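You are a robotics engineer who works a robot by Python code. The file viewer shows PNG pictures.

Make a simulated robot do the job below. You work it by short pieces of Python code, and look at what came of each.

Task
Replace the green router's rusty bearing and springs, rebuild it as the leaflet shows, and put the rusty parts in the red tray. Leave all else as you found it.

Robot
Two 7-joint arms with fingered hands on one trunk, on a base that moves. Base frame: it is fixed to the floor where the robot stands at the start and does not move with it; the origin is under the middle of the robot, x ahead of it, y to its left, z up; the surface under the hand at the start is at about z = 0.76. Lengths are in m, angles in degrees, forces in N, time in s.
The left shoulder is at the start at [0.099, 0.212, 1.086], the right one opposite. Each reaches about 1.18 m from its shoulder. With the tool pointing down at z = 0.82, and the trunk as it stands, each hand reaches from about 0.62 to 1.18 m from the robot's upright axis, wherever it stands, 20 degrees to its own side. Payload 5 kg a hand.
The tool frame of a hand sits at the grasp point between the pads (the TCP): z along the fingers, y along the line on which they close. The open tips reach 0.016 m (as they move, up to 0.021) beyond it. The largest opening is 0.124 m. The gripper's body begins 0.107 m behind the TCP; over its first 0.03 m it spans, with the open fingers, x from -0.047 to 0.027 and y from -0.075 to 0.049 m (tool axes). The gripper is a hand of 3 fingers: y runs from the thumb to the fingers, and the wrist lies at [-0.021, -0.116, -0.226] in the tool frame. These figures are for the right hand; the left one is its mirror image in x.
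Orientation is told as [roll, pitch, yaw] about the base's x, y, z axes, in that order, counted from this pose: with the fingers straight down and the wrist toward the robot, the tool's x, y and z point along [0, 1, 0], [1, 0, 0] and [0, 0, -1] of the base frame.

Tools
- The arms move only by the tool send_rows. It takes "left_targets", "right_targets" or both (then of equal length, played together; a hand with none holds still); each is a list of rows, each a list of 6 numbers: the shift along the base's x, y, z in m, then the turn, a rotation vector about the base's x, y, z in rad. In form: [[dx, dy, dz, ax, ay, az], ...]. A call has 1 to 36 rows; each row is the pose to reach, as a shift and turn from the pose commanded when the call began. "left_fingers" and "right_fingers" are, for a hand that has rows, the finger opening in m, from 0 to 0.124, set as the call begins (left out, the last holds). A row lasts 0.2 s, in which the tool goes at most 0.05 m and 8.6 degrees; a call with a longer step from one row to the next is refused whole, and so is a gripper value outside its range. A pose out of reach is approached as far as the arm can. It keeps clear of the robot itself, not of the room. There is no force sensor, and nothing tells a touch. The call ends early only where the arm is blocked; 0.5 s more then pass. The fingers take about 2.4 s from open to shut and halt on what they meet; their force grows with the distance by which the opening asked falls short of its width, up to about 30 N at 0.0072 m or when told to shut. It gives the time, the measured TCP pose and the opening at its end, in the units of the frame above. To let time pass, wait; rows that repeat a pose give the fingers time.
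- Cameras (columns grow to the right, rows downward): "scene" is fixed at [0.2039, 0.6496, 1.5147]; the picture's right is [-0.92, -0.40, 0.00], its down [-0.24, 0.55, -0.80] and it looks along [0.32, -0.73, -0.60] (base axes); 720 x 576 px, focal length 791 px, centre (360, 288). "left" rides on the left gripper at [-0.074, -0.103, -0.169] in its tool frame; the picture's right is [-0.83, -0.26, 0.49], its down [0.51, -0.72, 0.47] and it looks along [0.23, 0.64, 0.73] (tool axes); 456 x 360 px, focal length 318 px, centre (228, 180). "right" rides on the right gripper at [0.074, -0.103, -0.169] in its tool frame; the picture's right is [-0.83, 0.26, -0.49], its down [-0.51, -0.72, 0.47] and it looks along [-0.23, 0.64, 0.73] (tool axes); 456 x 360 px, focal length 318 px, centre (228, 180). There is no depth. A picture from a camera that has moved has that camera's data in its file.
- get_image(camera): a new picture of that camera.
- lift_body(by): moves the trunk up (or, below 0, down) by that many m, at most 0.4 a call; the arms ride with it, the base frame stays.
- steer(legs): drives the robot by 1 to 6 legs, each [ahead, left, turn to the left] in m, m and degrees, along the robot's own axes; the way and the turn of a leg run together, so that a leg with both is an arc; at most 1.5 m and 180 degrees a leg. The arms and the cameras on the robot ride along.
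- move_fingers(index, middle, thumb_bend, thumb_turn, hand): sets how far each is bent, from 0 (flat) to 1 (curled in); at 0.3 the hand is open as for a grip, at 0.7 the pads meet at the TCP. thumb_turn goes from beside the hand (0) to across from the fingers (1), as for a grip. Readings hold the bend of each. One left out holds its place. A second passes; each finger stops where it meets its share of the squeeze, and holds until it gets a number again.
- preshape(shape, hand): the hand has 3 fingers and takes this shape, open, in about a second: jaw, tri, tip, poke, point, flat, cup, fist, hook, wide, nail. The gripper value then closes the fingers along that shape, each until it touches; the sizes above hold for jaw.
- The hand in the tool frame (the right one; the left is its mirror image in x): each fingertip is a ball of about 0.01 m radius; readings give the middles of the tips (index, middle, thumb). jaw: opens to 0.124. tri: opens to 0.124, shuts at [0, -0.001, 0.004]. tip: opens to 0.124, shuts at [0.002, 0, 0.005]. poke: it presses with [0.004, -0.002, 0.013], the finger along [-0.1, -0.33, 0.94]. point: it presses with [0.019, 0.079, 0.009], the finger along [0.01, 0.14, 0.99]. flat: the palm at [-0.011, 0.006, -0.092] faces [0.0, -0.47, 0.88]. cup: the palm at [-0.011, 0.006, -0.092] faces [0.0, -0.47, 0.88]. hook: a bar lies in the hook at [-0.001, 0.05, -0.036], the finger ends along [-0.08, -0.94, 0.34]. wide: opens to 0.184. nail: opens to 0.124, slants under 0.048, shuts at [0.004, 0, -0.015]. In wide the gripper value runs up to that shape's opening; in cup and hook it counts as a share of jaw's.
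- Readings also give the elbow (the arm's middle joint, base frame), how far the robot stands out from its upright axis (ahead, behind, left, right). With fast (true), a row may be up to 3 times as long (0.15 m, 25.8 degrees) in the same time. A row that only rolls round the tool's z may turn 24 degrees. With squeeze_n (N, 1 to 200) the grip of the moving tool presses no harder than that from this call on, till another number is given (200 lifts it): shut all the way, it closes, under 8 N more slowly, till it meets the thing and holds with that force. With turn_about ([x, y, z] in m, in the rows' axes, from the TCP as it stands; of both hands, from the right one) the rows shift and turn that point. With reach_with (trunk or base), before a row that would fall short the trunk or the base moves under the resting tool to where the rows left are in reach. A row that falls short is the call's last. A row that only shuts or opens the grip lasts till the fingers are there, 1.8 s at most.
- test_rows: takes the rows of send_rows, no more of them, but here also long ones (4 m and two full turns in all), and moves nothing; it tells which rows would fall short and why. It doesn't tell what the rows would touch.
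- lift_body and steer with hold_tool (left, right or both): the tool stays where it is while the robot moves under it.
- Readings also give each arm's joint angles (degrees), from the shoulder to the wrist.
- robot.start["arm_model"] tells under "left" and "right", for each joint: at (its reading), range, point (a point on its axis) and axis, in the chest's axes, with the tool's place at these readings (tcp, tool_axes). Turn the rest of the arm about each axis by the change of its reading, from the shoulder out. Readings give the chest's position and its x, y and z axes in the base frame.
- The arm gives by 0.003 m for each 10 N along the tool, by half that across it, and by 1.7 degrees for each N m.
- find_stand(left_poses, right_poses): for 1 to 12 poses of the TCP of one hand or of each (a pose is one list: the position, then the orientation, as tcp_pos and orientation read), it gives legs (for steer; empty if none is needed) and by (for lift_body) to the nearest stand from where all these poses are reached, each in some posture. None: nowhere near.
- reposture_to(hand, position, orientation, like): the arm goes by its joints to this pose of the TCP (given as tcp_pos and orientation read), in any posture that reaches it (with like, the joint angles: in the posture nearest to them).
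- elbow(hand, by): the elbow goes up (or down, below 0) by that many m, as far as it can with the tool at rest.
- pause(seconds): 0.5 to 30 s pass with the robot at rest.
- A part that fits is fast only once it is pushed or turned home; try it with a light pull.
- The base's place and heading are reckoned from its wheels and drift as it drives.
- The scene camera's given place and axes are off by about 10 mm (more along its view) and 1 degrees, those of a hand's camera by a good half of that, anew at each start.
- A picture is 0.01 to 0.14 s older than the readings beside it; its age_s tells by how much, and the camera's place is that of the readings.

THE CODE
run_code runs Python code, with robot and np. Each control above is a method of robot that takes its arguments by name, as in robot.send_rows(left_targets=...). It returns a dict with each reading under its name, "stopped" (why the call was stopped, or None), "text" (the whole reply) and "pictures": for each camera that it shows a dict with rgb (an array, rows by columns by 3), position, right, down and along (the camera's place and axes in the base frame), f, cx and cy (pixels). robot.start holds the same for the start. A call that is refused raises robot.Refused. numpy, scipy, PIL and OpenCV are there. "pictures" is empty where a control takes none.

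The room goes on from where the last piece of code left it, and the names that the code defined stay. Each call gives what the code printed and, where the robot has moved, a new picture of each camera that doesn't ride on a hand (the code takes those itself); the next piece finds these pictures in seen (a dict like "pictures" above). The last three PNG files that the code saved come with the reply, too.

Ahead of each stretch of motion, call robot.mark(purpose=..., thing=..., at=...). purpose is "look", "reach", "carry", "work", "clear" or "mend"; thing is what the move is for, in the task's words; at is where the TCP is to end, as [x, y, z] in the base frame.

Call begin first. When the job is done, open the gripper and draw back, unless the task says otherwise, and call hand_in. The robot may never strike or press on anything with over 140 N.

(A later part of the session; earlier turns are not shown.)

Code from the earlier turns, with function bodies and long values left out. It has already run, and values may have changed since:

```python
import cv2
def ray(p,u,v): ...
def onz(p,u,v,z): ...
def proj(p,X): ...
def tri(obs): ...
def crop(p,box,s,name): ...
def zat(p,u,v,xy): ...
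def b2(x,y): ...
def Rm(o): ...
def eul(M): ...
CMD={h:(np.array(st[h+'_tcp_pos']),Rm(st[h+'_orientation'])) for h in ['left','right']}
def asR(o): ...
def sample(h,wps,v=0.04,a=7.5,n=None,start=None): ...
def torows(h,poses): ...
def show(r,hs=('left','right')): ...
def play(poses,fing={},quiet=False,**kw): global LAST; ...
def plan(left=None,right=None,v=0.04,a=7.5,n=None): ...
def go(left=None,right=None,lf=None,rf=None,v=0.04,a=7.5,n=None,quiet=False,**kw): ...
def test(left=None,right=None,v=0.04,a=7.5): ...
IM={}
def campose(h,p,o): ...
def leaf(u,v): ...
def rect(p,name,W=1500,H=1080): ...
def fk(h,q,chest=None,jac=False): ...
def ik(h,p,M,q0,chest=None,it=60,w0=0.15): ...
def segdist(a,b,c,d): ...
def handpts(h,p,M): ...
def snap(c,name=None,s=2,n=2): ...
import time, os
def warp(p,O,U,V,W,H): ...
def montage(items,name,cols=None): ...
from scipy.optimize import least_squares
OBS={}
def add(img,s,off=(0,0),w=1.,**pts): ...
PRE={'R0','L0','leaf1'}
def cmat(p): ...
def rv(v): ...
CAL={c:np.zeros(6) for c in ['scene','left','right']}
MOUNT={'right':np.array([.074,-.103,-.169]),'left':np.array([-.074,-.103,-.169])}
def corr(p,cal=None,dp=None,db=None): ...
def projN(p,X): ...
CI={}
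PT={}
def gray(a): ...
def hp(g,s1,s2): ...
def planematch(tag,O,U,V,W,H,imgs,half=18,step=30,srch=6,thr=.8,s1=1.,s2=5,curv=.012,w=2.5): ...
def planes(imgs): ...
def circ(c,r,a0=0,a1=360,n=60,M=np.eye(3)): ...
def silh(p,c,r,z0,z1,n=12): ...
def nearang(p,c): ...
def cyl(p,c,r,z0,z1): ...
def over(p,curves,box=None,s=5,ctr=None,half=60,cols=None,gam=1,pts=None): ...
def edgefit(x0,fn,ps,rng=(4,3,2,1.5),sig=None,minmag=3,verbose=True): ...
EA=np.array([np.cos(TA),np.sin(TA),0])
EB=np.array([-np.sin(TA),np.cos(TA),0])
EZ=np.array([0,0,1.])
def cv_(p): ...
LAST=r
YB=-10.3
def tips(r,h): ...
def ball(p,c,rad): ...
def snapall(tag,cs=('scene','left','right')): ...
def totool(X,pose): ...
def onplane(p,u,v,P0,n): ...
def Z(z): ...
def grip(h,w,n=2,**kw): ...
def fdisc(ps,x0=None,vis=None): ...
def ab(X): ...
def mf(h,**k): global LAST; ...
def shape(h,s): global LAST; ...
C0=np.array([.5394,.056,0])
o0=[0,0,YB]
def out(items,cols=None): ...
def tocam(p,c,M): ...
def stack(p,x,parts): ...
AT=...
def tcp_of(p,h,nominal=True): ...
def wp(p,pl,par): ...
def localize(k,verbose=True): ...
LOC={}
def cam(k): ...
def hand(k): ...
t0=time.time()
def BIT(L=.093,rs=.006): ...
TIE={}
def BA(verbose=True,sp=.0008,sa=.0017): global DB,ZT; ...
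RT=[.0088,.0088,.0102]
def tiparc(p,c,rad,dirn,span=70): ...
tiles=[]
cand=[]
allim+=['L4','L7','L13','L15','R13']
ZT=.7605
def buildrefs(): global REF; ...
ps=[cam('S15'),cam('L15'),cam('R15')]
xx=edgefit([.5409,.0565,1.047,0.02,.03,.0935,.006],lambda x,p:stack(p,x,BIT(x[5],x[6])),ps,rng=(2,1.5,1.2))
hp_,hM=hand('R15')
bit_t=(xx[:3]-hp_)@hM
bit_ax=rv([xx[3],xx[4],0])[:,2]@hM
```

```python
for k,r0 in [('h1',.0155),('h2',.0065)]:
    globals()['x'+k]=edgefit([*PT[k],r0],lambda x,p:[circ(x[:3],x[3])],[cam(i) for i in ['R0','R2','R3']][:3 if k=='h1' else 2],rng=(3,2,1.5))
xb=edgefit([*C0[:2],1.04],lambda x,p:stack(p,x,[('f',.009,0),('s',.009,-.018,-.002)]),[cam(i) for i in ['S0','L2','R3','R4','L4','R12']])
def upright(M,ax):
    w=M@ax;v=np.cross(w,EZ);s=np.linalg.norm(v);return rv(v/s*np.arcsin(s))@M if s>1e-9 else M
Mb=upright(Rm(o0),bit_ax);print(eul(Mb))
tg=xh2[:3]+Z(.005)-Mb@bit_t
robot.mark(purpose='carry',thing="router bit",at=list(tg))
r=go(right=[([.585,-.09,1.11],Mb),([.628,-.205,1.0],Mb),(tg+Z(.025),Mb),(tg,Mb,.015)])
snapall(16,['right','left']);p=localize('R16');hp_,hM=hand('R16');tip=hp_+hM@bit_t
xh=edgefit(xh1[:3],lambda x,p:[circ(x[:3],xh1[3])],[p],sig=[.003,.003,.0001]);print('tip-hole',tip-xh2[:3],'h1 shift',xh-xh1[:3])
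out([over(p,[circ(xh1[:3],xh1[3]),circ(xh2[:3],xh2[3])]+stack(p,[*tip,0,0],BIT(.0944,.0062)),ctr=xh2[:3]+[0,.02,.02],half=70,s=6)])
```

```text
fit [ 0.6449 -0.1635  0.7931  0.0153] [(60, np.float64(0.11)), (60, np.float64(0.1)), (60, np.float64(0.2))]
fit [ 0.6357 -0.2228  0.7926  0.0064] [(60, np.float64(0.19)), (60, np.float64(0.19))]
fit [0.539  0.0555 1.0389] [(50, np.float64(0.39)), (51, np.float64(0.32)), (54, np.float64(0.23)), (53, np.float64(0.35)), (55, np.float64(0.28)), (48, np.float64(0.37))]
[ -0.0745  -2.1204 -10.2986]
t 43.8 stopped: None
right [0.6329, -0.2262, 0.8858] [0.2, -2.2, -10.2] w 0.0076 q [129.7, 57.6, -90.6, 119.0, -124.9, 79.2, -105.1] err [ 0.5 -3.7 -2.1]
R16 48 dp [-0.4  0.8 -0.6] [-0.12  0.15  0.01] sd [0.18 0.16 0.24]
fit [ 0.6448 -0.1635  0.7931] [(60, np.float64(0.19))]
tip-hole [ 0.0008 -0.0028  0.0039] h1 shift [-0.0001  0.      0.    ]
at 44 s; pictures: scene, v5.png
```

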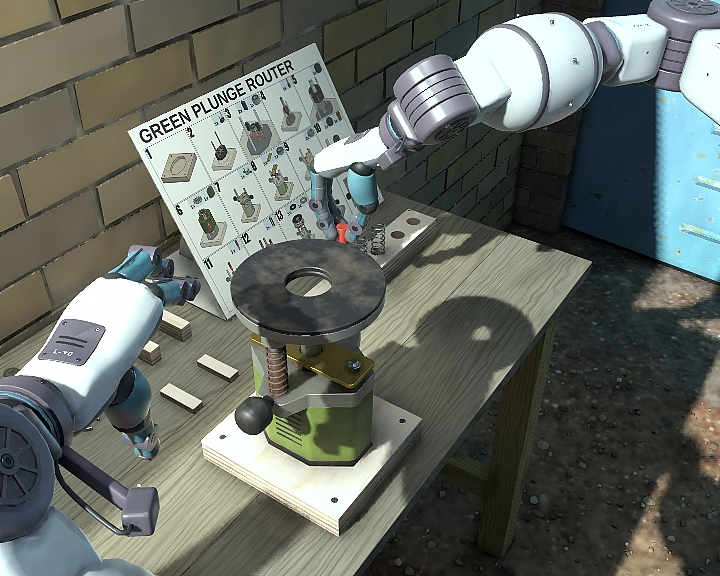

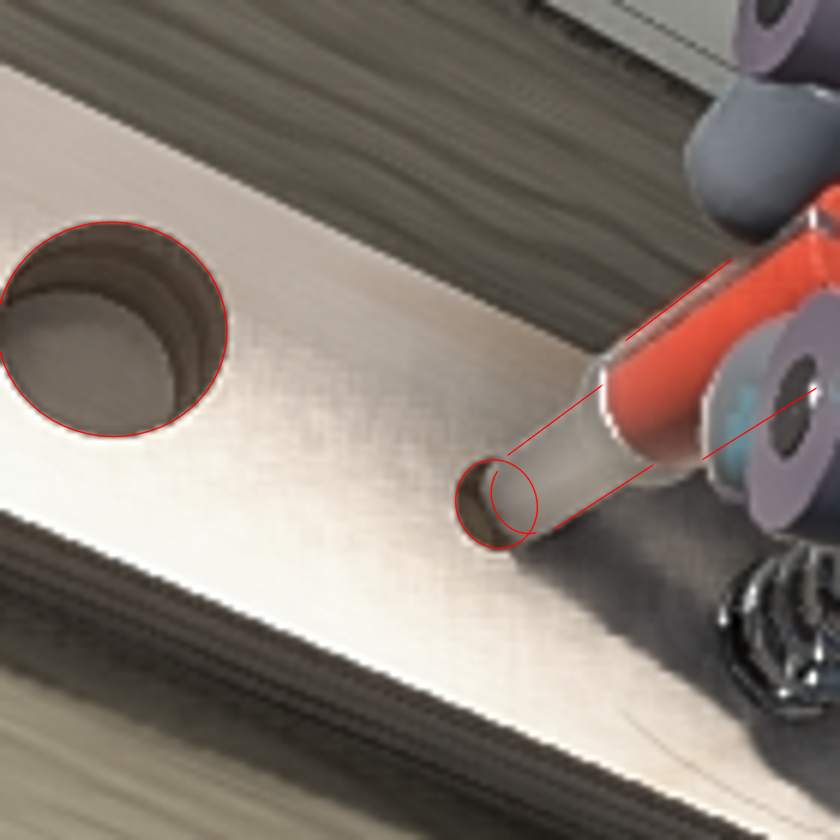

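```python
def BIT(L=.0944,rs=.0062): return [('f',.009,L),('s',.009,.044,.072),('s',rs,.002,.033),('n',rs-.0005,0)]
x=edgefit([*tip,0,0],lambda x,p:stack(p,x,BIT()),[p],rng=(2.5,2,1.5),sig=[.003,.003,.00003,.01,.01])
d=xh2[:3]-x[:3];d[2]=0;print(d)
im1=over(p,stack(p,x,BIT()),ctr=xh2[:3]+[0,0,.03],half=55,s=6)
c=CMD['right'][0]+d
robot.mark(purpose='carry',thing="router bit",at=list(c-Z(.012)))
r=go(right=[(c,Mb,.003),(c-Z(.012),Mb,.004)])
snapall(17,['right']);p=localize('R17');hp_,hM=hand('R17');tip=hp_+hM@bit_t;print(tip-xh2[:3])
out([im1,over(p,[circ(xh2[:3],xh2[3])]+stack(p,[*tip,0,0],BIT()),ctr=xh2[:3]+[0,0,.03],half=55,s=6)])
```

```text
fit [ 0.636  -0.2245  0.7965  0.0142  0.0054] [(97, np.float64(0.37))]
[-0.0003  0.0016  0.    ]
t 45.2 stopped: None
right [0.632, -0.2215, 0.8843] [0.2, -2.5, -10.2] w 0.0079 q [129.1, 57.3, -90.6, 119.3, -125.9, 79.2, -104.2] err [-0.1 -0.6  8.4]
R17 48 dp [-0.6 -0.5 -0.5] [-0.11  0.05  0.03] sd [0.18 0.17 0.24]
[ 0.0006  0.0017 -0.0008]
at 45 s; pictures: scene, v6.png
```

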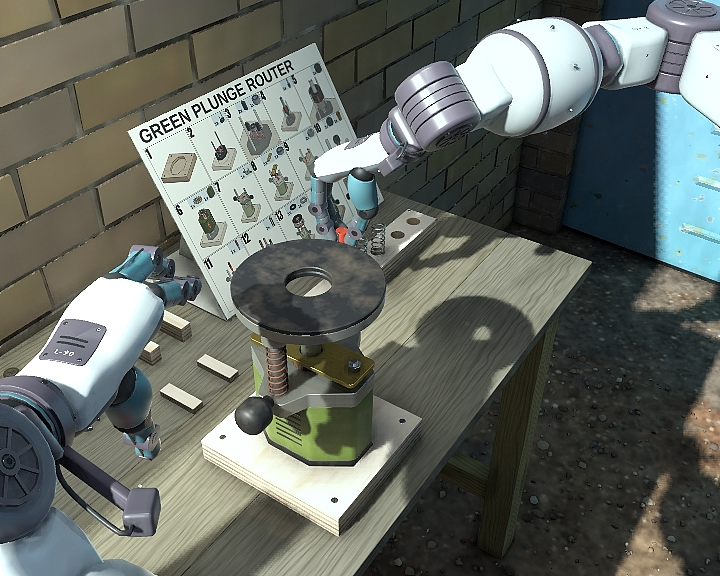

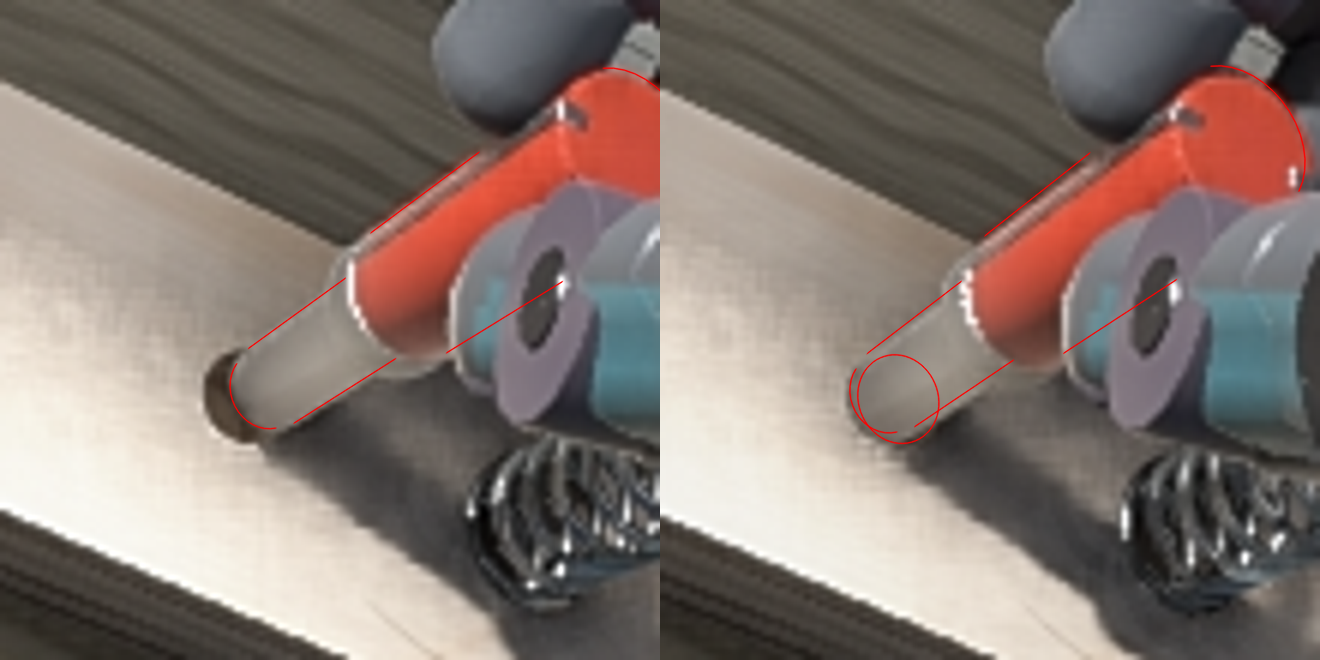

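```python
x=edgefit([*tip[:2],xh2[2],0,0],lambda x,p:stack(p,x,BIT()),[p],rng=(2.5,2,1.5),sig=[.003,.003,.00003,.01,.01],minmag=2)
im1=over(p,[circ(xh2[:3],xh2[3])]+stack(p,x,BIT()),ctr=xh2[:3]+[0,0,.01],half=25,s=12,cols=[1,0,0,0,0,0,0])
d=xh2[:3]-x[:3];d[2]=0;print(d)
c=CMD['right'][0]+Z(.0085)
robot.mark(purpose='mend',thing="router bit",at=list(c+d-Z(.006)))
r=go(right=[(c,Mb,.005),(c+d,Mb,.001),(c+d-Z(.006),Mb,.002)])
snapall(18,['right']);p=localize('R18');hp_,hM=hand('R18');tip=hp_+hM@bit_t;print(tip-xh2[:3])
out([im1,over(p,[circ(xh2[:3],xh2[3])],ctr=xh2[:3]+[0,0,.01],half=25,s=12)])
```

```text
fit [ 0.6344 -0.2205  0.7926  0.01    0.0142] [(95, np.float64(0.3))]
[ 0.0013 -0.0024  0.    ]
t 47.5 stopped: None
right [0.6338, -0.2245, 0.8796] [0.0, -2.1, -10.2] w 0.0078 q [128.7, 57.5, -90.6, 119.1, -125.8, 79.1, -104.6] err [ 0.4 -1.3  1.2]
R18 49 dp [ 1.   0.1 -0.3] [-0.02 -0.   -0.04] sd [0.18 0.16 0.24]
[ 0.0007 -0.0006 -0.0047]
at 47 s; pictures: scene, v7.png
```

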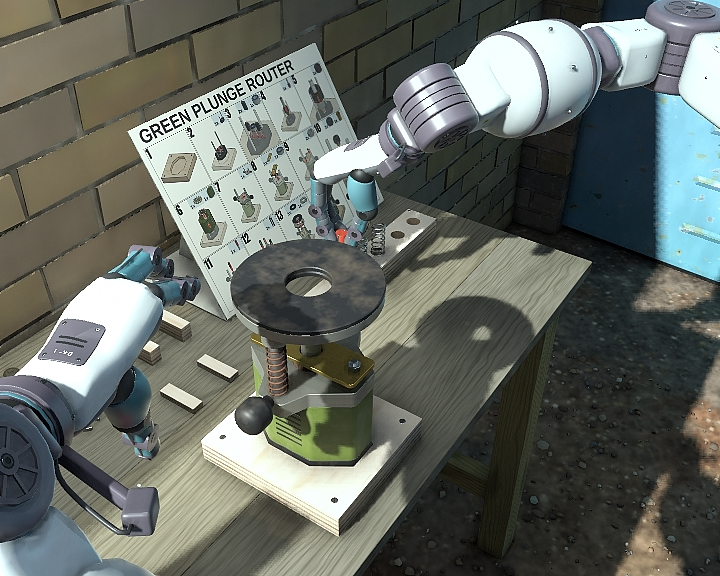

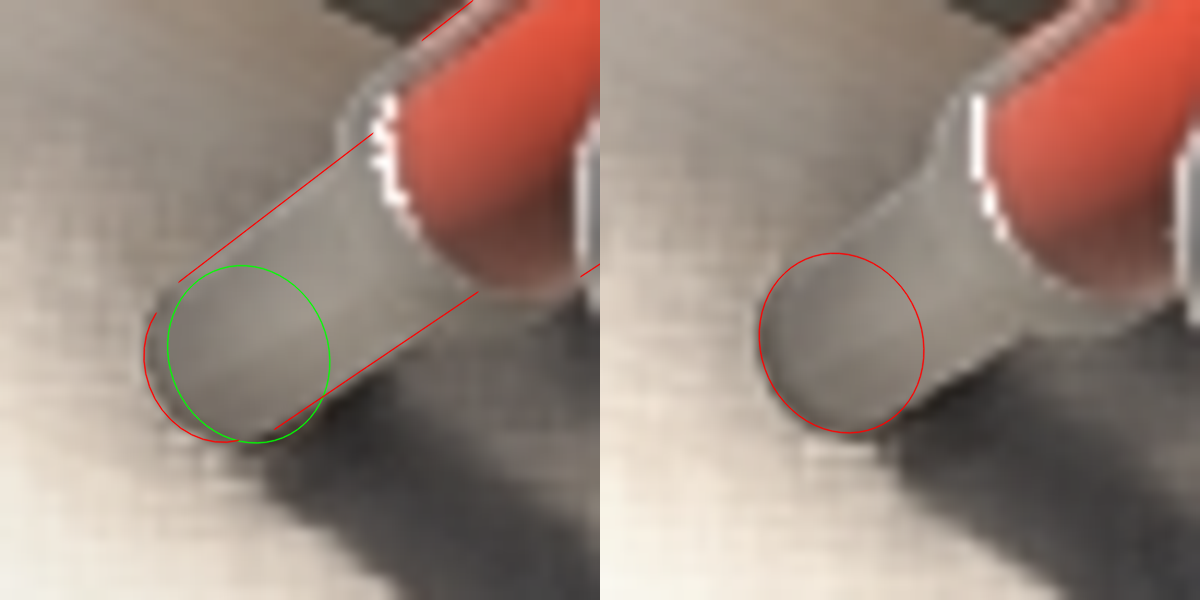

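```python
c=CMD['right'][0]-Z(.015)
robot.mark(purpose='carry',thing="router bit",at=list(c))
r=go(right=[(c,Mb,.005)])
BITREL=(CMD['right'][0].copy(),Mb.copy());snapall(19,['right'])
robot.mark(purpose='clear',thing="router bit",at=list(c+Z(.05)))
r=grip('right',.04,n=2)
C0=np.r_[xb[:2],0]
oB=[0,-6,YB];gB=C0-.0505*EA+Z(1.0097)
robot.mark(purpose='reach',thing="router's base",at=list(gB))
r=go(right=[(c+Z(.04),Mb,.02),([.6,-.16,1.04],oB),(gB+[.005,-.04,.055],oB),(gB+Z(.026),oB,.018)],rf=.076)
print(r['right_fingertips'])
ps=snapall(20);ps[2]=localize('R20');hp_,hM=hand('R20');T=hp_+np.array(r['right_fingertips'])@hM.T
xd2=edgefit([*C0[:2],1.014],lambda x,p:[circ(x,.0802,nearang(p,x)+95,nearang(p,x)+265,80),circ(x,.0258,nearang(p,x)-70,nearang(p,x)+70,20)],ps)
print((T-xd2)@np.array([EA,EB,EZ]).T,hp_-CMD['right'][0])
out([over(p,[circ(xd2,.0802),circ(xd2,.0258)]+[ball(p,t,.0095) for t in T],ctr=C0+Z(1.02),half=95,s=3) for p in ps],3)
```

```text
t 48.8 stopped: None
right [0.6343, -0.2255, 0.8628] [0.0, -2.1, -10.2] w 0.0078 q [127.4, 57.4, -91.0, 119.1, -127.4, 78.2, -104.0] err [ 0.9 -2.3 -0.6]
right t 50.6 w 0.0411 tips [[0.013, 0.0292, 0.0034], [-0.0116, 0.0302, 0.0048], [0.0009, -0.0302, 0.0023]] err [ 0.9 -2.3 -0.6] [0.0, -2.1, -10.2] None
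t 54.1 stopped: None
right [0.4904, 0.0633, 1.0361] [0.0, -5.8, -10.3] w 0.0719 q [147.1, 24.0, -86.5, 124.4, -108.4, 103.5, -73.6] err [ 1.1 -1.2  0.4]
[[0.0126, 0.0472, 0.0039], [-0.012, 0.0481, 0.0053], [-0.0001, -0.0473, 0.0026]]
R20 55 dp [0.2 0.2 1.7] [ 0.03  0.04 -0.06] sd [0.35 0.43 0.42]
fit [0.537  0.057  1.0153] [(85, np.float64(0.28)), (86, np.float64(0.22)), (54, np.float64(0.41))]
[[-0.0005  0.0105  0.0217]
 [ 0.0005 -0.0141  0.0204]
 [-0.0947 -0.0019  0.0135]] [ 0.0002 -0.0008  0.0005]
at 54 s; pictures: scene, v8.png
```

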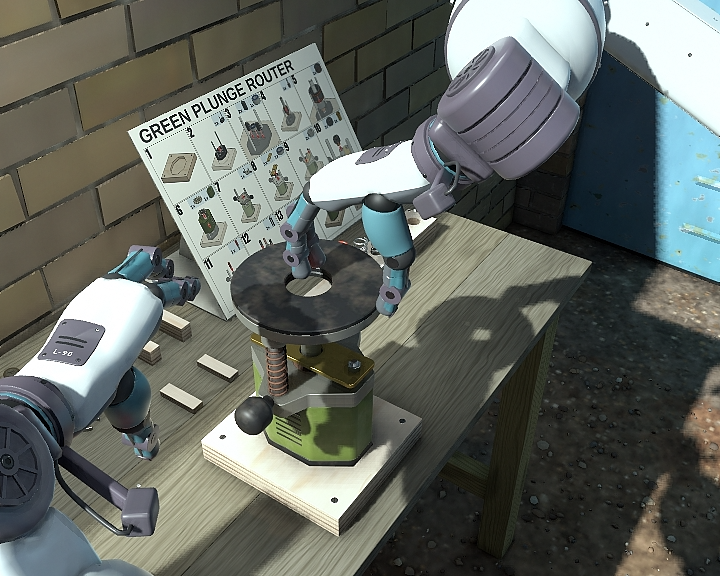

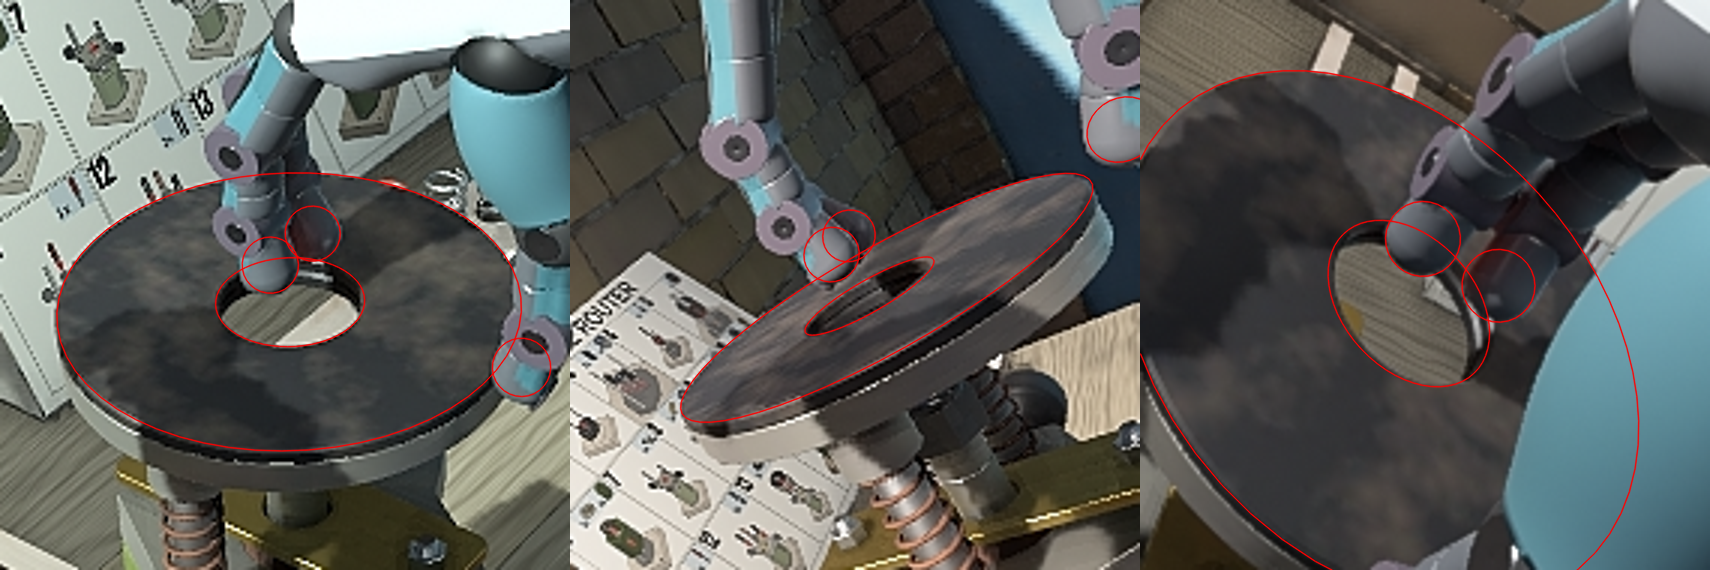

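```python
gB=gB-.0035*EA+.0017*EB
robot.mark(purpose='reach',thing="router's base",at=list(gB))
r=go(right=[(gB+Z(.016),oB,.008),(gB,oB,.008)])
r=grip('right',0,n=1,squeeze_n=200)
ps=snapall(21)
robot.mark(purpose='work',thing="router's base",at=list(gB+Z(.012)))
r=go(right=[(gB+Z(.012),oB,.004)]);print(r['right_fingertips'])
ps2=snapall(22)
out([over(p,[circ(xd2,.0802),circ(xd2,.0258)],ctr=C0+Z(1.0),half=95,s=3) for p in ps+ps2],3)
```

```text
t 55.5 stopped: None
right [0.4867, 0.0656, 1.0107] [0.0, -5.8, -10.3] w 0.0719 q [145.4, 23.6, -88.0, 125.8, -110.5, 103.2, -71.6] err [ 0.5 -1.2  1. ]
right t 57.2 w 0.0459 tips [[0.0105, 0.0347, 0.0048], [-0.0111, 0.033, 0.004], [0.0003, -0.0329, 0.0028]] err [ 0.2 -1.   1.5] [-0.1, -5.9, -10.1] None
t 58.5 stopped: None
right [0.4855, 0.066, 1.0194] [-0.2, -5.1, -10.1] w 0.0441 q [145.9, 23.6, -87.1, 125.1, -109.1, 103.4, -72.5] err [-0.7 -0.8 -2.3]
[[0.0105, 0.0347, 0.0048], [-0.0121, 0.0332, 0.0041], [0.0003, -0.0329, 0.0028]]
at 59 s; pictures: scene, v9.png
```

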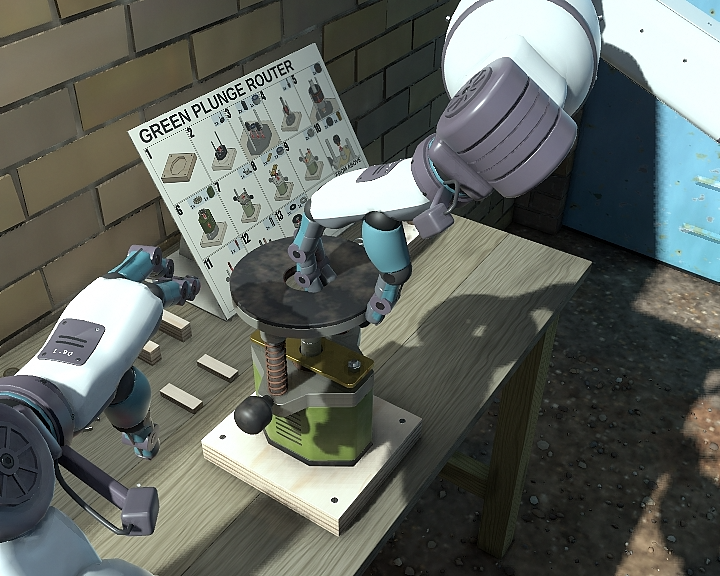

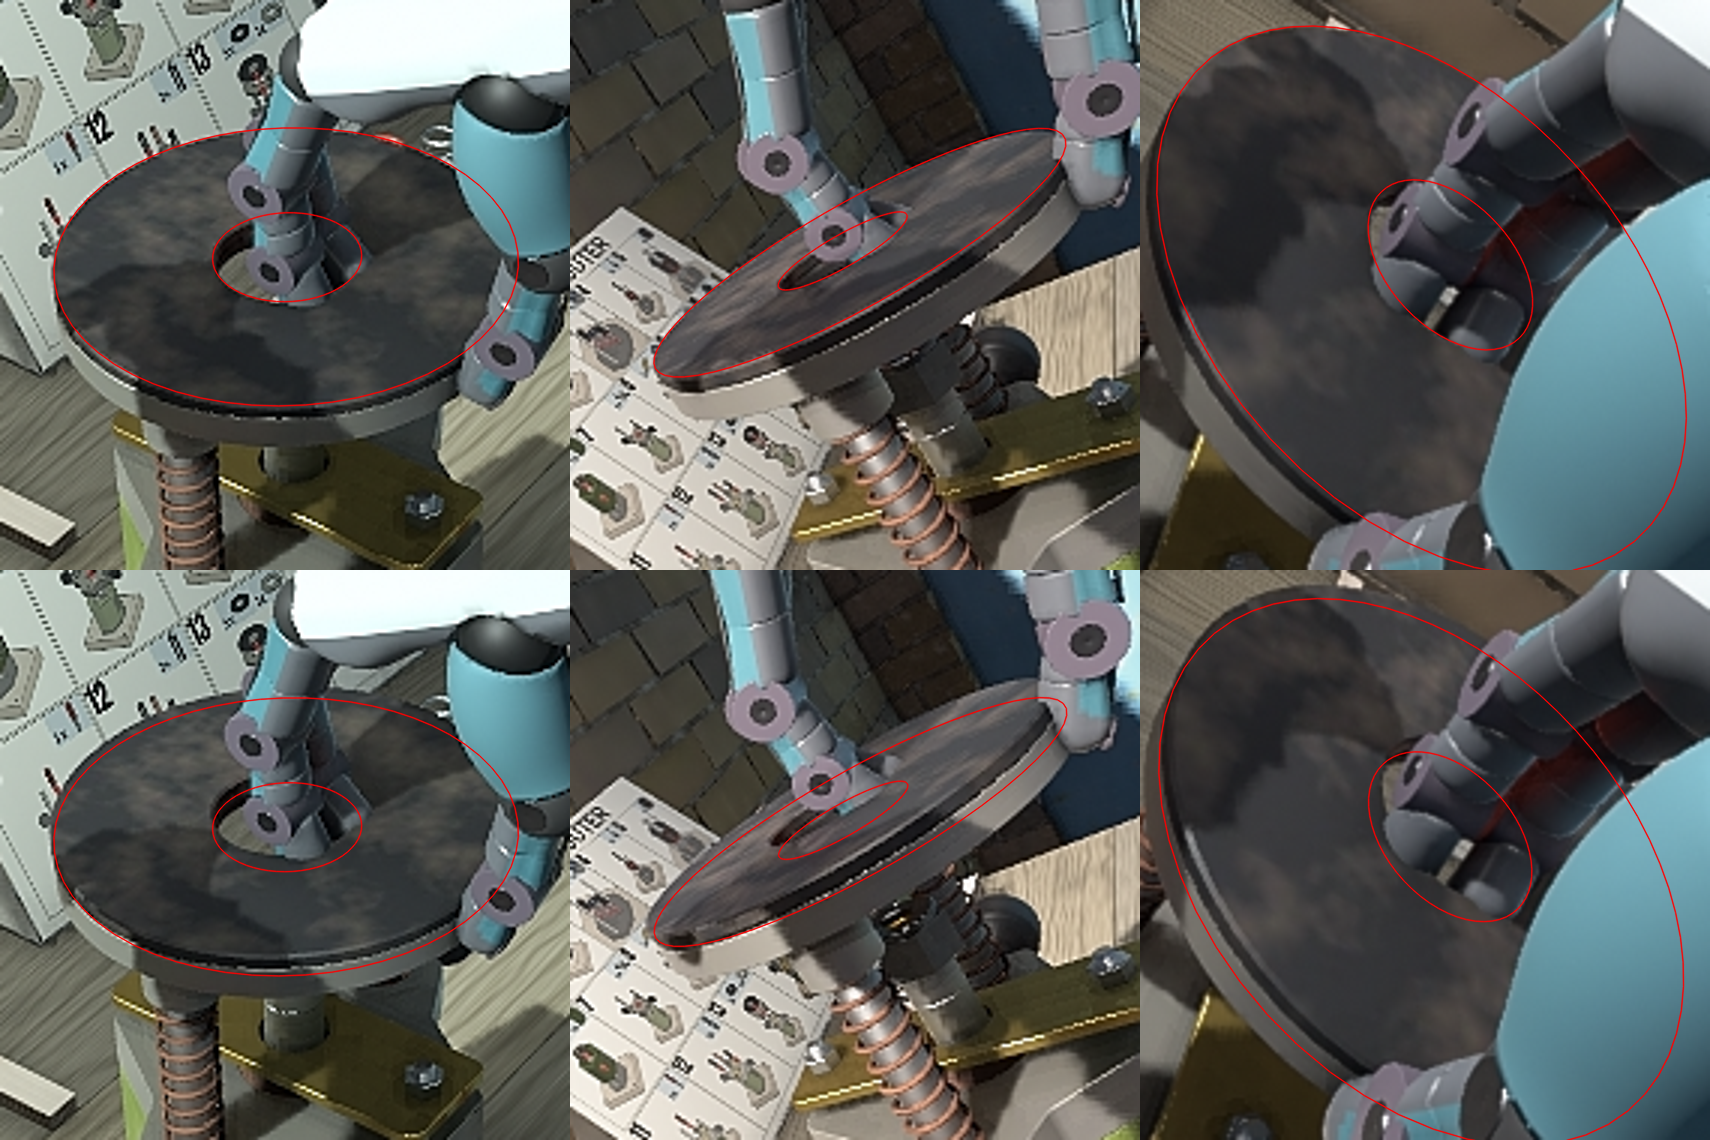

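```python
def DISC(p,x):
    M=rv([x[3],x[4],0]);c=np.array(x[:3]);a=nearang(tocam(p,c,M),[0,0])
    if p['cam']=='right': return [circ(c,.0795,-5,80,50,M),circ(c-M[:,2]*.0165,.0805,125,165,20,M)]
    return [circ(c,.0795,a+95,a+265,80,M),circ(c-M[:,2]*.0165,.0805,a-85,a+75,70,M),circ(c-M[:,2]*.005,.0805,a-60,a+60,40,M)]
def fitdisc(tag,x0,show=True):
    ps=[cam('S'+tag),localize('L'+tag,False),localize('R'+tag,False)]
    x=edgefit(x0,lambda x,p:DISC(p,x),ps,rng=(4,3,2,1.5,1.2))
    if show: out([over(p,DISC(p,x),ctr=x[:3]-Z(.015),half=100,s=3) for p in ps],3)
    print('tilt about a,b',np.degrees([np.r_[x[3:5],0]@EA,np.r_[x[3:5],0]@EB]).round(2));return x
x21=fitdisc('21',[*xd2,0,0],False)
x22=fitdisc('22',[*(xd2+Z(.007)),0,.04])
```

```text
fit [ 0.5382  0.0574  1.0147 -0.0059 -0.0035] [(145, np.float64(0.36)), (173, np.float64(0.26)), (51, np.float64(0.47))]
tilt about a,b [-0.3  -0.26]
fit [ 0.5396  0.0574  1.0211 -0.0031  0.0291] [(140, np.float64(0.47)), (169, np.float64(0.23)), (53, np.float64(0.57))]
tilt about a,b [-0.47  1.61]
at 59 s; pictures: v10.png
```

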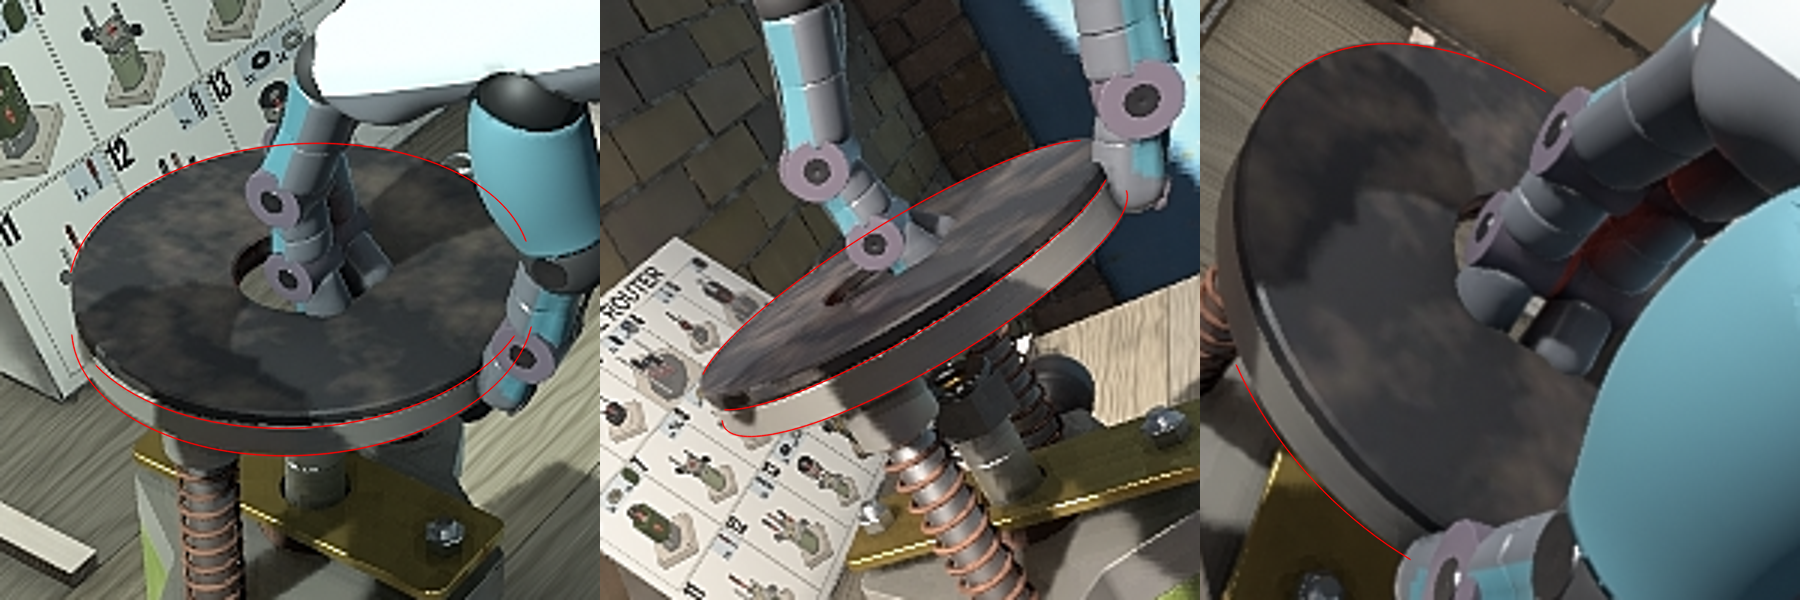

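```python
def rotabout(pose,piv,v):
    Q=rv(v);return (np.array(piv)+Q@(pose[0]-piv),Q@pose[1])
pz=rotabout(CMD['right'],x22[:3]-Z(.02),-np.radians(1.8)*EB+np.radians(.3)*EA)
pz=(pz[0]+[0,-.001,0],pz[1]);print(pz[0]-CMD['right'][0])
robot.mark(purpose='carry',thing="router's base",at=list(pz[0]+Z(.042)))
r=go(right=[(pz[0]+Z(.005),pz[1],.004),(pz[0]+Z(.042),pz[1],.007)]);print(r['right_fingertips'])
ps=snapall(23)
x23=fitdisc('23',[*(x22[:3]+Z(.042)),0,0],False)
out([over(p,DISC(p,x23),ctr=C0+Z(.99),half=105,s=4) for p in [cam('S23'),cam('L23')]],2)
```

```text
[-0.0006 -0.001  -0.0017]
t 60.5 stopped: None
right [0.4858, 0.0663, 1.0618] [0.4, -7.6, -10.2] w 0.0441 q [149.3, 23.6, -85.0, 124.3, -107.3, 104.5, -73.7] err [ 0.3  0.5 -0.2]
[[0.0105, 0.0347, 0.0048], [-0.0121, 0.0332, 0.0041], [0.0003, -0.0329, 0.0028]]
fit [ 0.5385  0.0562  1.0649  0.014  -0.0157] [(162, np.float64(0.37)), (155, np.float64(0.24)), (50, np.float64(0.7))]
tilt about a,b [ 0.95 -0.74]
at 61 s; pictures: scene, v11.png
```

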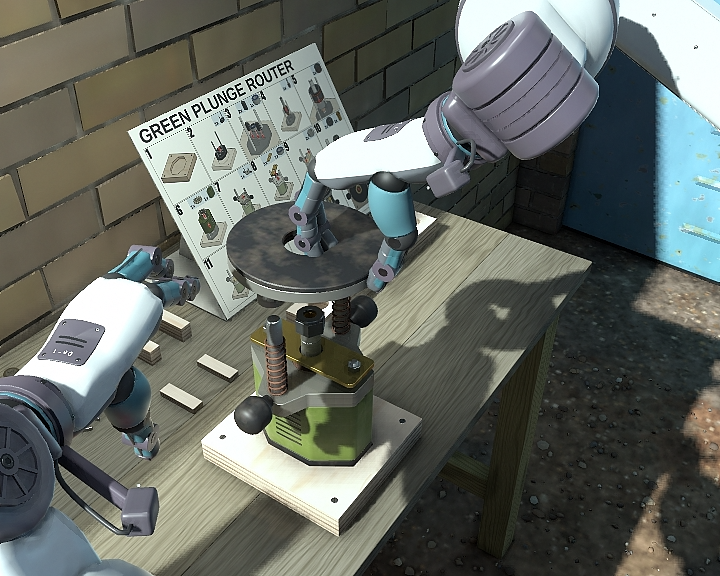

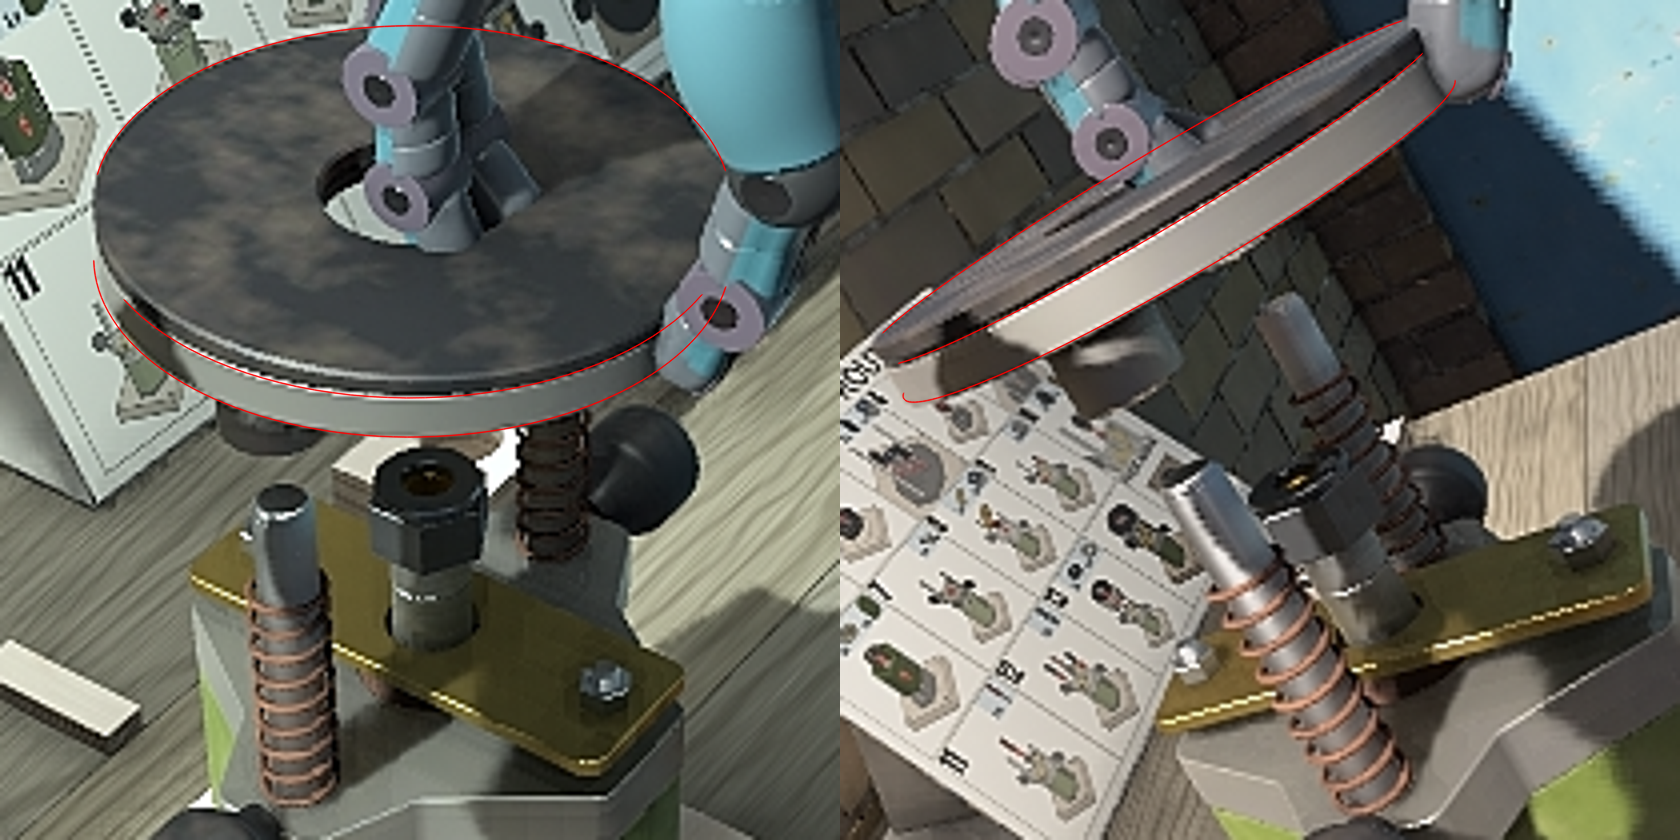

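```python
pS,pL=cam('S23'),cam('L23')
def boxof(p,ctr,half):
    u,v=projN(p,ctr);return np.array([int(u-half),int(v-half)])
oS=boxof(pS,C0+Z(.99),105);oL=boxof(pL,C0+Z(.99),105)
def pk(a,b): return tri([(pS,*(oS+np.array(a)/4)),(pL,*(oL+(np.array(b)-[840,0])/4))])
for n,a,b in [('colL top',(282,497),(1185,473)),('collet top',(428,478),(1295,481)),('nutN',(604,678),(1580,530)),('sprL top',(288,590),(1250,582)),('sprL bot',(300,790),(1375,793)),('plate NL',(580,768),(1648,582)),('plate FL',(190,572),(1160,720))]:
    X,e=pk(a,b);print(n,X,ab(X-C0),e)
colL=edgefit([*(C0+.056*EB)[:2],1.0,0,0,.0075],lambda x,p:stack(p,x,[('s',x[5],-.026,-.014),('c',.0055,0)]),[pS,pL],rng=(4,3,2,1.5),sig=[.01,.01,.01,1e-4,1e-4,.002])
bu=edgefit([*(x23[:3]+.056*EB-Z(.037)),0,0,.014],lambda x,p:stack(p,x,[('s',x[5],.001,.008),('n',x[5],0)]),[pS,pL],rng=(4,3,2,1.5),sig=[.01,.01,.01,1e-4,1e-4,.002])
print(ab(colL[:3]-C0),ab(bu[:3]-x23[:3]))
out([over(p,stack(p,colL,[('s',colL[5],-.09,-.014),('c',.0055,0)])+stack(p,bu,[('s',bu[5],.001,.02),('n',bu[5],0)])+stack(p,[*(2*C0-colL[:3])[:2],colL[2]],[('s',colL[5],-.09,-.014),('c',.0055,0)]),ctr=C0+Z(.99),half=70,s=5) for p in [pS,pL]],2)
for k in ['raFL','raFR','raNR','raNL','rbFL','rbFR','rbNR','rbNL','lBL','lTL']: print(k,ab(PT[k]),end='; ')
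```

```text
colL top [0.548  0.1131 1.0035] [-0.0014  0.0583  1.0035] [array([-0.3, -0.2]), array([ 0.4, -0. ])]
collet top [0.5397 0.0522 0.968 ] [ 0.0013 -0.0031  0.968 ] [array([-0.2, -0.2]), array([0.2, 0. ])]
nutN [0.4803 0.0651 0.9287] [-0.0594 -0.0011  0.9287] [array([0.1, 0.1]), array([-0.2, -0.1])]
sprL top [0.5493 0.1106 0.9699] [0.0003 0.0561 0.9699] [array([0.1, 0.1]), array([-0.1, -0. ])]
sprL bot [0.5472 0.1162 0.905 ] [-0.0028  0.0612  0.905 ] [array([-0.6, -0.7]), array([1. , 0.3])]
plate NL [0.4716 0.0975 0.9265] [-0.0739  0.0293  0.9265] [array([0.4, 0.7]), array([-1. , -0.3])]
plate FL [0.6087 0.0676 0.9203] [0.0664 0.0244 0.9203] [array([0.2, 0.1]), array([-0.2,  0. ])]
fit [ 0.5445  0.1145  1.0048 -0.      0.      0.0062] [(71, np.float64(0.43)), (59, np.float64(0.31))]
fit [ 0.5486  0.1126  1.0277  0.     -0.      0.0141] [(42, np.float64(0.34)), (52, np.float64(0.31))]
[-0.0051  0.0591  1.0048] [-0.0002  0.0572 -0.0372]
raFL [0.9495 0.1105 0.7834]; raFR [0.9508 0.0921 0.7836]; raNR [0.7888 0.0899 0.7845]; raNL [0.79   0.1065 0.7839]; rbFL [0.9489 0.1699 0.7841]; rbFR [0.95   0.1531 0.783 ]; rbNR [0.7878 0.1501 0.7856]; rbNL [0.7887 0.1664 0.7841]; lBL [0.7707 0.0354 0.7658]; lTL [0.9211 0.0366 1.0238];
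at 61 s; pictures: v12.png
```

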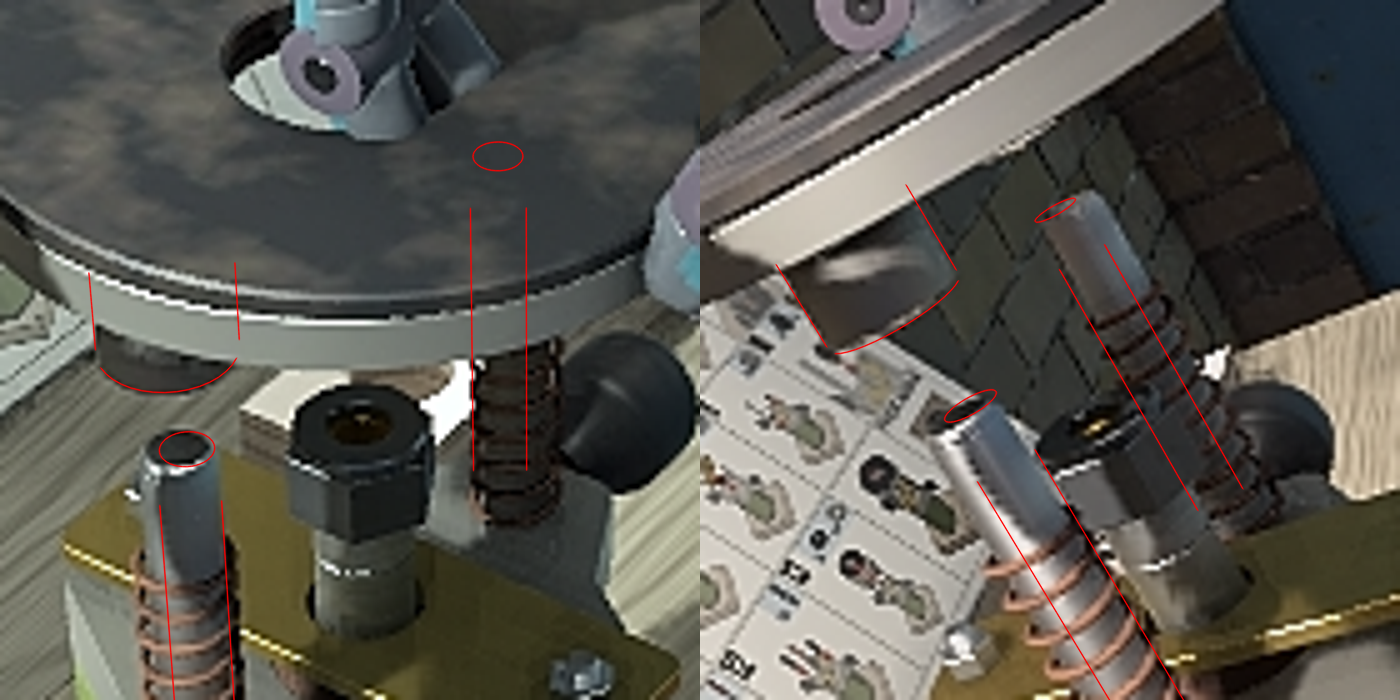

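```python
def AB(a,b,z): return a*EA+b*EB+Z(z)
def segd(a,b,P):
    t=np.clip((P-a)@(b-a)/((b-a)@(b-a)+1e-12),0,1);return np.linalg.norm(P-a-t[:,None]*(b-a),axis=1)
def obstacles():
    O={}
    O['cols']=np.array([C0+s*.058*EB+Z(z) for s in(1,-1) for z in np.arange(.9,1.006,.01)])
    O['body']=np.concatenate([circ(C0+Z(z),.075,n=20) for z in(.8,.86,.92)]+[circ(C0+s*.105*EB+Z(.91),.02,n=8) for s in(1,-1)])
    u,v=np.meshgrid(np.linspace(0,1,22),np.linspace(0,1,16));O['leaf']=(PT['lBL']+u.reshape(-1,1)*(PT['lBR']-PT['lBL'])+v.reshape(-1,1)*(PT['lTL']-PT['lBL']))
    O['rack']=np.array([AB(.667,b,z) for b in(-.105,-.165,-.215) for z in(.8,.83,.865)])
    return O
def caps(h,q):
    p,M,pts,axs=fk(h,q,jac=True);sx=1 if h=='right' else -1
    W=p+M@[-.021*sx,-.116,-.226]
    return [('fore',pts[3],pts[3]+.72*(pts[5]-pts[3]),.08),('fore2',pts[4],pts[5],.055),('wrist',pts[5],W,.06),('hand',W,p+M@[-.01*sx,.02,-.09],.04),('cam',p+M@[.074*sx,-.103,-.169],W,.025)]
def check(h,wps,other=True,n=14,q0=None):
    q=np.array(LAST[h+'_joint angles']) if q0 is None else q0;O=obstacles();best={};oh='left' if h=='right' else 'right'
    oc=caps(oh,LAST[oh+'_joint angles']);op,oM=CMD[oh];oc+=[('fing',op+oM@[0,.05,-.06],op+oM@[0,.06,0],.03),('thumb',op+oM@[0,-.04,-.1],op+oM@[0,-.06,0],.02)]
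    me=0
    for p,M in sample(h,wps,n=n):
        q,e=ik(h,p,M,q,it=18,w0=.03);me=max(me,e)
        for nm,a,b,r in caps(h,q):
            c={k:segd(a,b,P).min()-r for k,P in O.items()};c['wall']=.99-max(a@EA,b@EA)-r
            c['table']=min([x[2]-r-.761 for x in(a,(a+b)/2,b) if x@EA>.37-r] or [1])
            c['other']=min(segdist(a,b,c_,d_)-r-r2 for _,c_,d_,r2 in oc)
            for k,v in c.items():
                if v<best.get(k,(9,))[0]: best[k]=(round(float(v),3),nm)
    print(h,'ikerr',round(me,4),q.round(),{k:v for k,v in best.items() if v[0]<.08});return q
hp_,hM=hand('R23');base_t=(x23[:3]-hp_)@hM;base_ax=rv([x23[3],x23[4],0])[:,2]@hM;print(base_t,base_ax)
BASE_OFF=(CMD['right'][0].copy(),CMD['right'][1].copy())
MB=upright(CMD['right'][1],(base_ax+np.array(EZ@CMD['right'][1]))/2);print(eul(MB))
def bp(a,b,ztop): return AB(a,b,ztop)-MB@base_t
wps=[(bp(.64,.145,1.068),MB,.03),(bp(.78,.138,1.0),MB,.03),(bp(.855,.133,.88),MB,.03),(bp(.855,.130,.829),MB,.012)]
check('right',wps);test(right=wps)
```

```text
[-0.001   0.0545  0.0045] [-0.0089  0.1186 -0.9929]
[ -0.1066  -7.307  -10.2826]
right ikerr 0.0 [ 133.   24. -105.   87. -129.   69.  -95.] {'cols': (0.064, 'fore'), 'body': (0.075, 'wrist'), 'leaf': (0.056, 'hand'), 'other': (0.065, 'cam')}
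every row is in reach
right fingertips at the last pose, as now bent (base frame): [[0.847, -0.011, 0.826], [0.842, -0.033, 0.826], [0.78, -0.01, 0.82]]
at 61 s; pictures: scene
```

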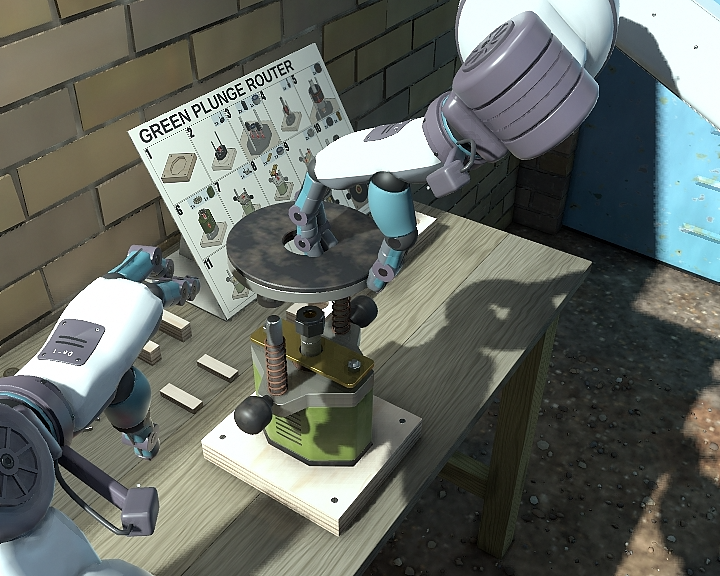

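```python
robot.mark(purpose='carry',thing="router's base",at=list(bp(.855,.1295,.801)))
r=go(right=wps);print(r['right_fingertips'])
ps=snapall(24);ps[2]=localize('R24');hp_,hM=hand('R24');c=hp_+hM@base_t;ax=hM@base_ax;print(ab(c),ax)
def rails(): return [np.array([PT[r+k] for k in['FL','FR','NR','NL','FL']]) for r in['ra','rb']]
out([over(p,rails()+[circ(c,.08)]+[circ(c+s*.0575*EB-Z(.037),.014) for s in(1,-1)],ctr=c-Z(.02),half=85,s=4) for p in [ps[0],ps[2]]],2)
```

```text
t 65.0 stopped: None
right [0.8122, -0.0159, 0.8247] [-0.3, -7.3, -10.1] w 0.044 q [128.2, 24.7, -98.8, 86.7, -132.2, 71.9, -97.7] err [ 1.3 -1.7 -1.8]
[[0.0105, 0.0347, 0.0048], [-0.0104, 0.0324, 0.005], [0.0017, -0.0316, 0.0035]]
R24 7 dp [ 0.7 -0.1 -1.6] [ 0.03 -0.   -0.03] sd [0.24 0.37 0.26]
[0.8563 0.1296 0.8261] [-0.0096 -0.0031  0.9999]
at 65 s; pictures: scene, v13.png
```

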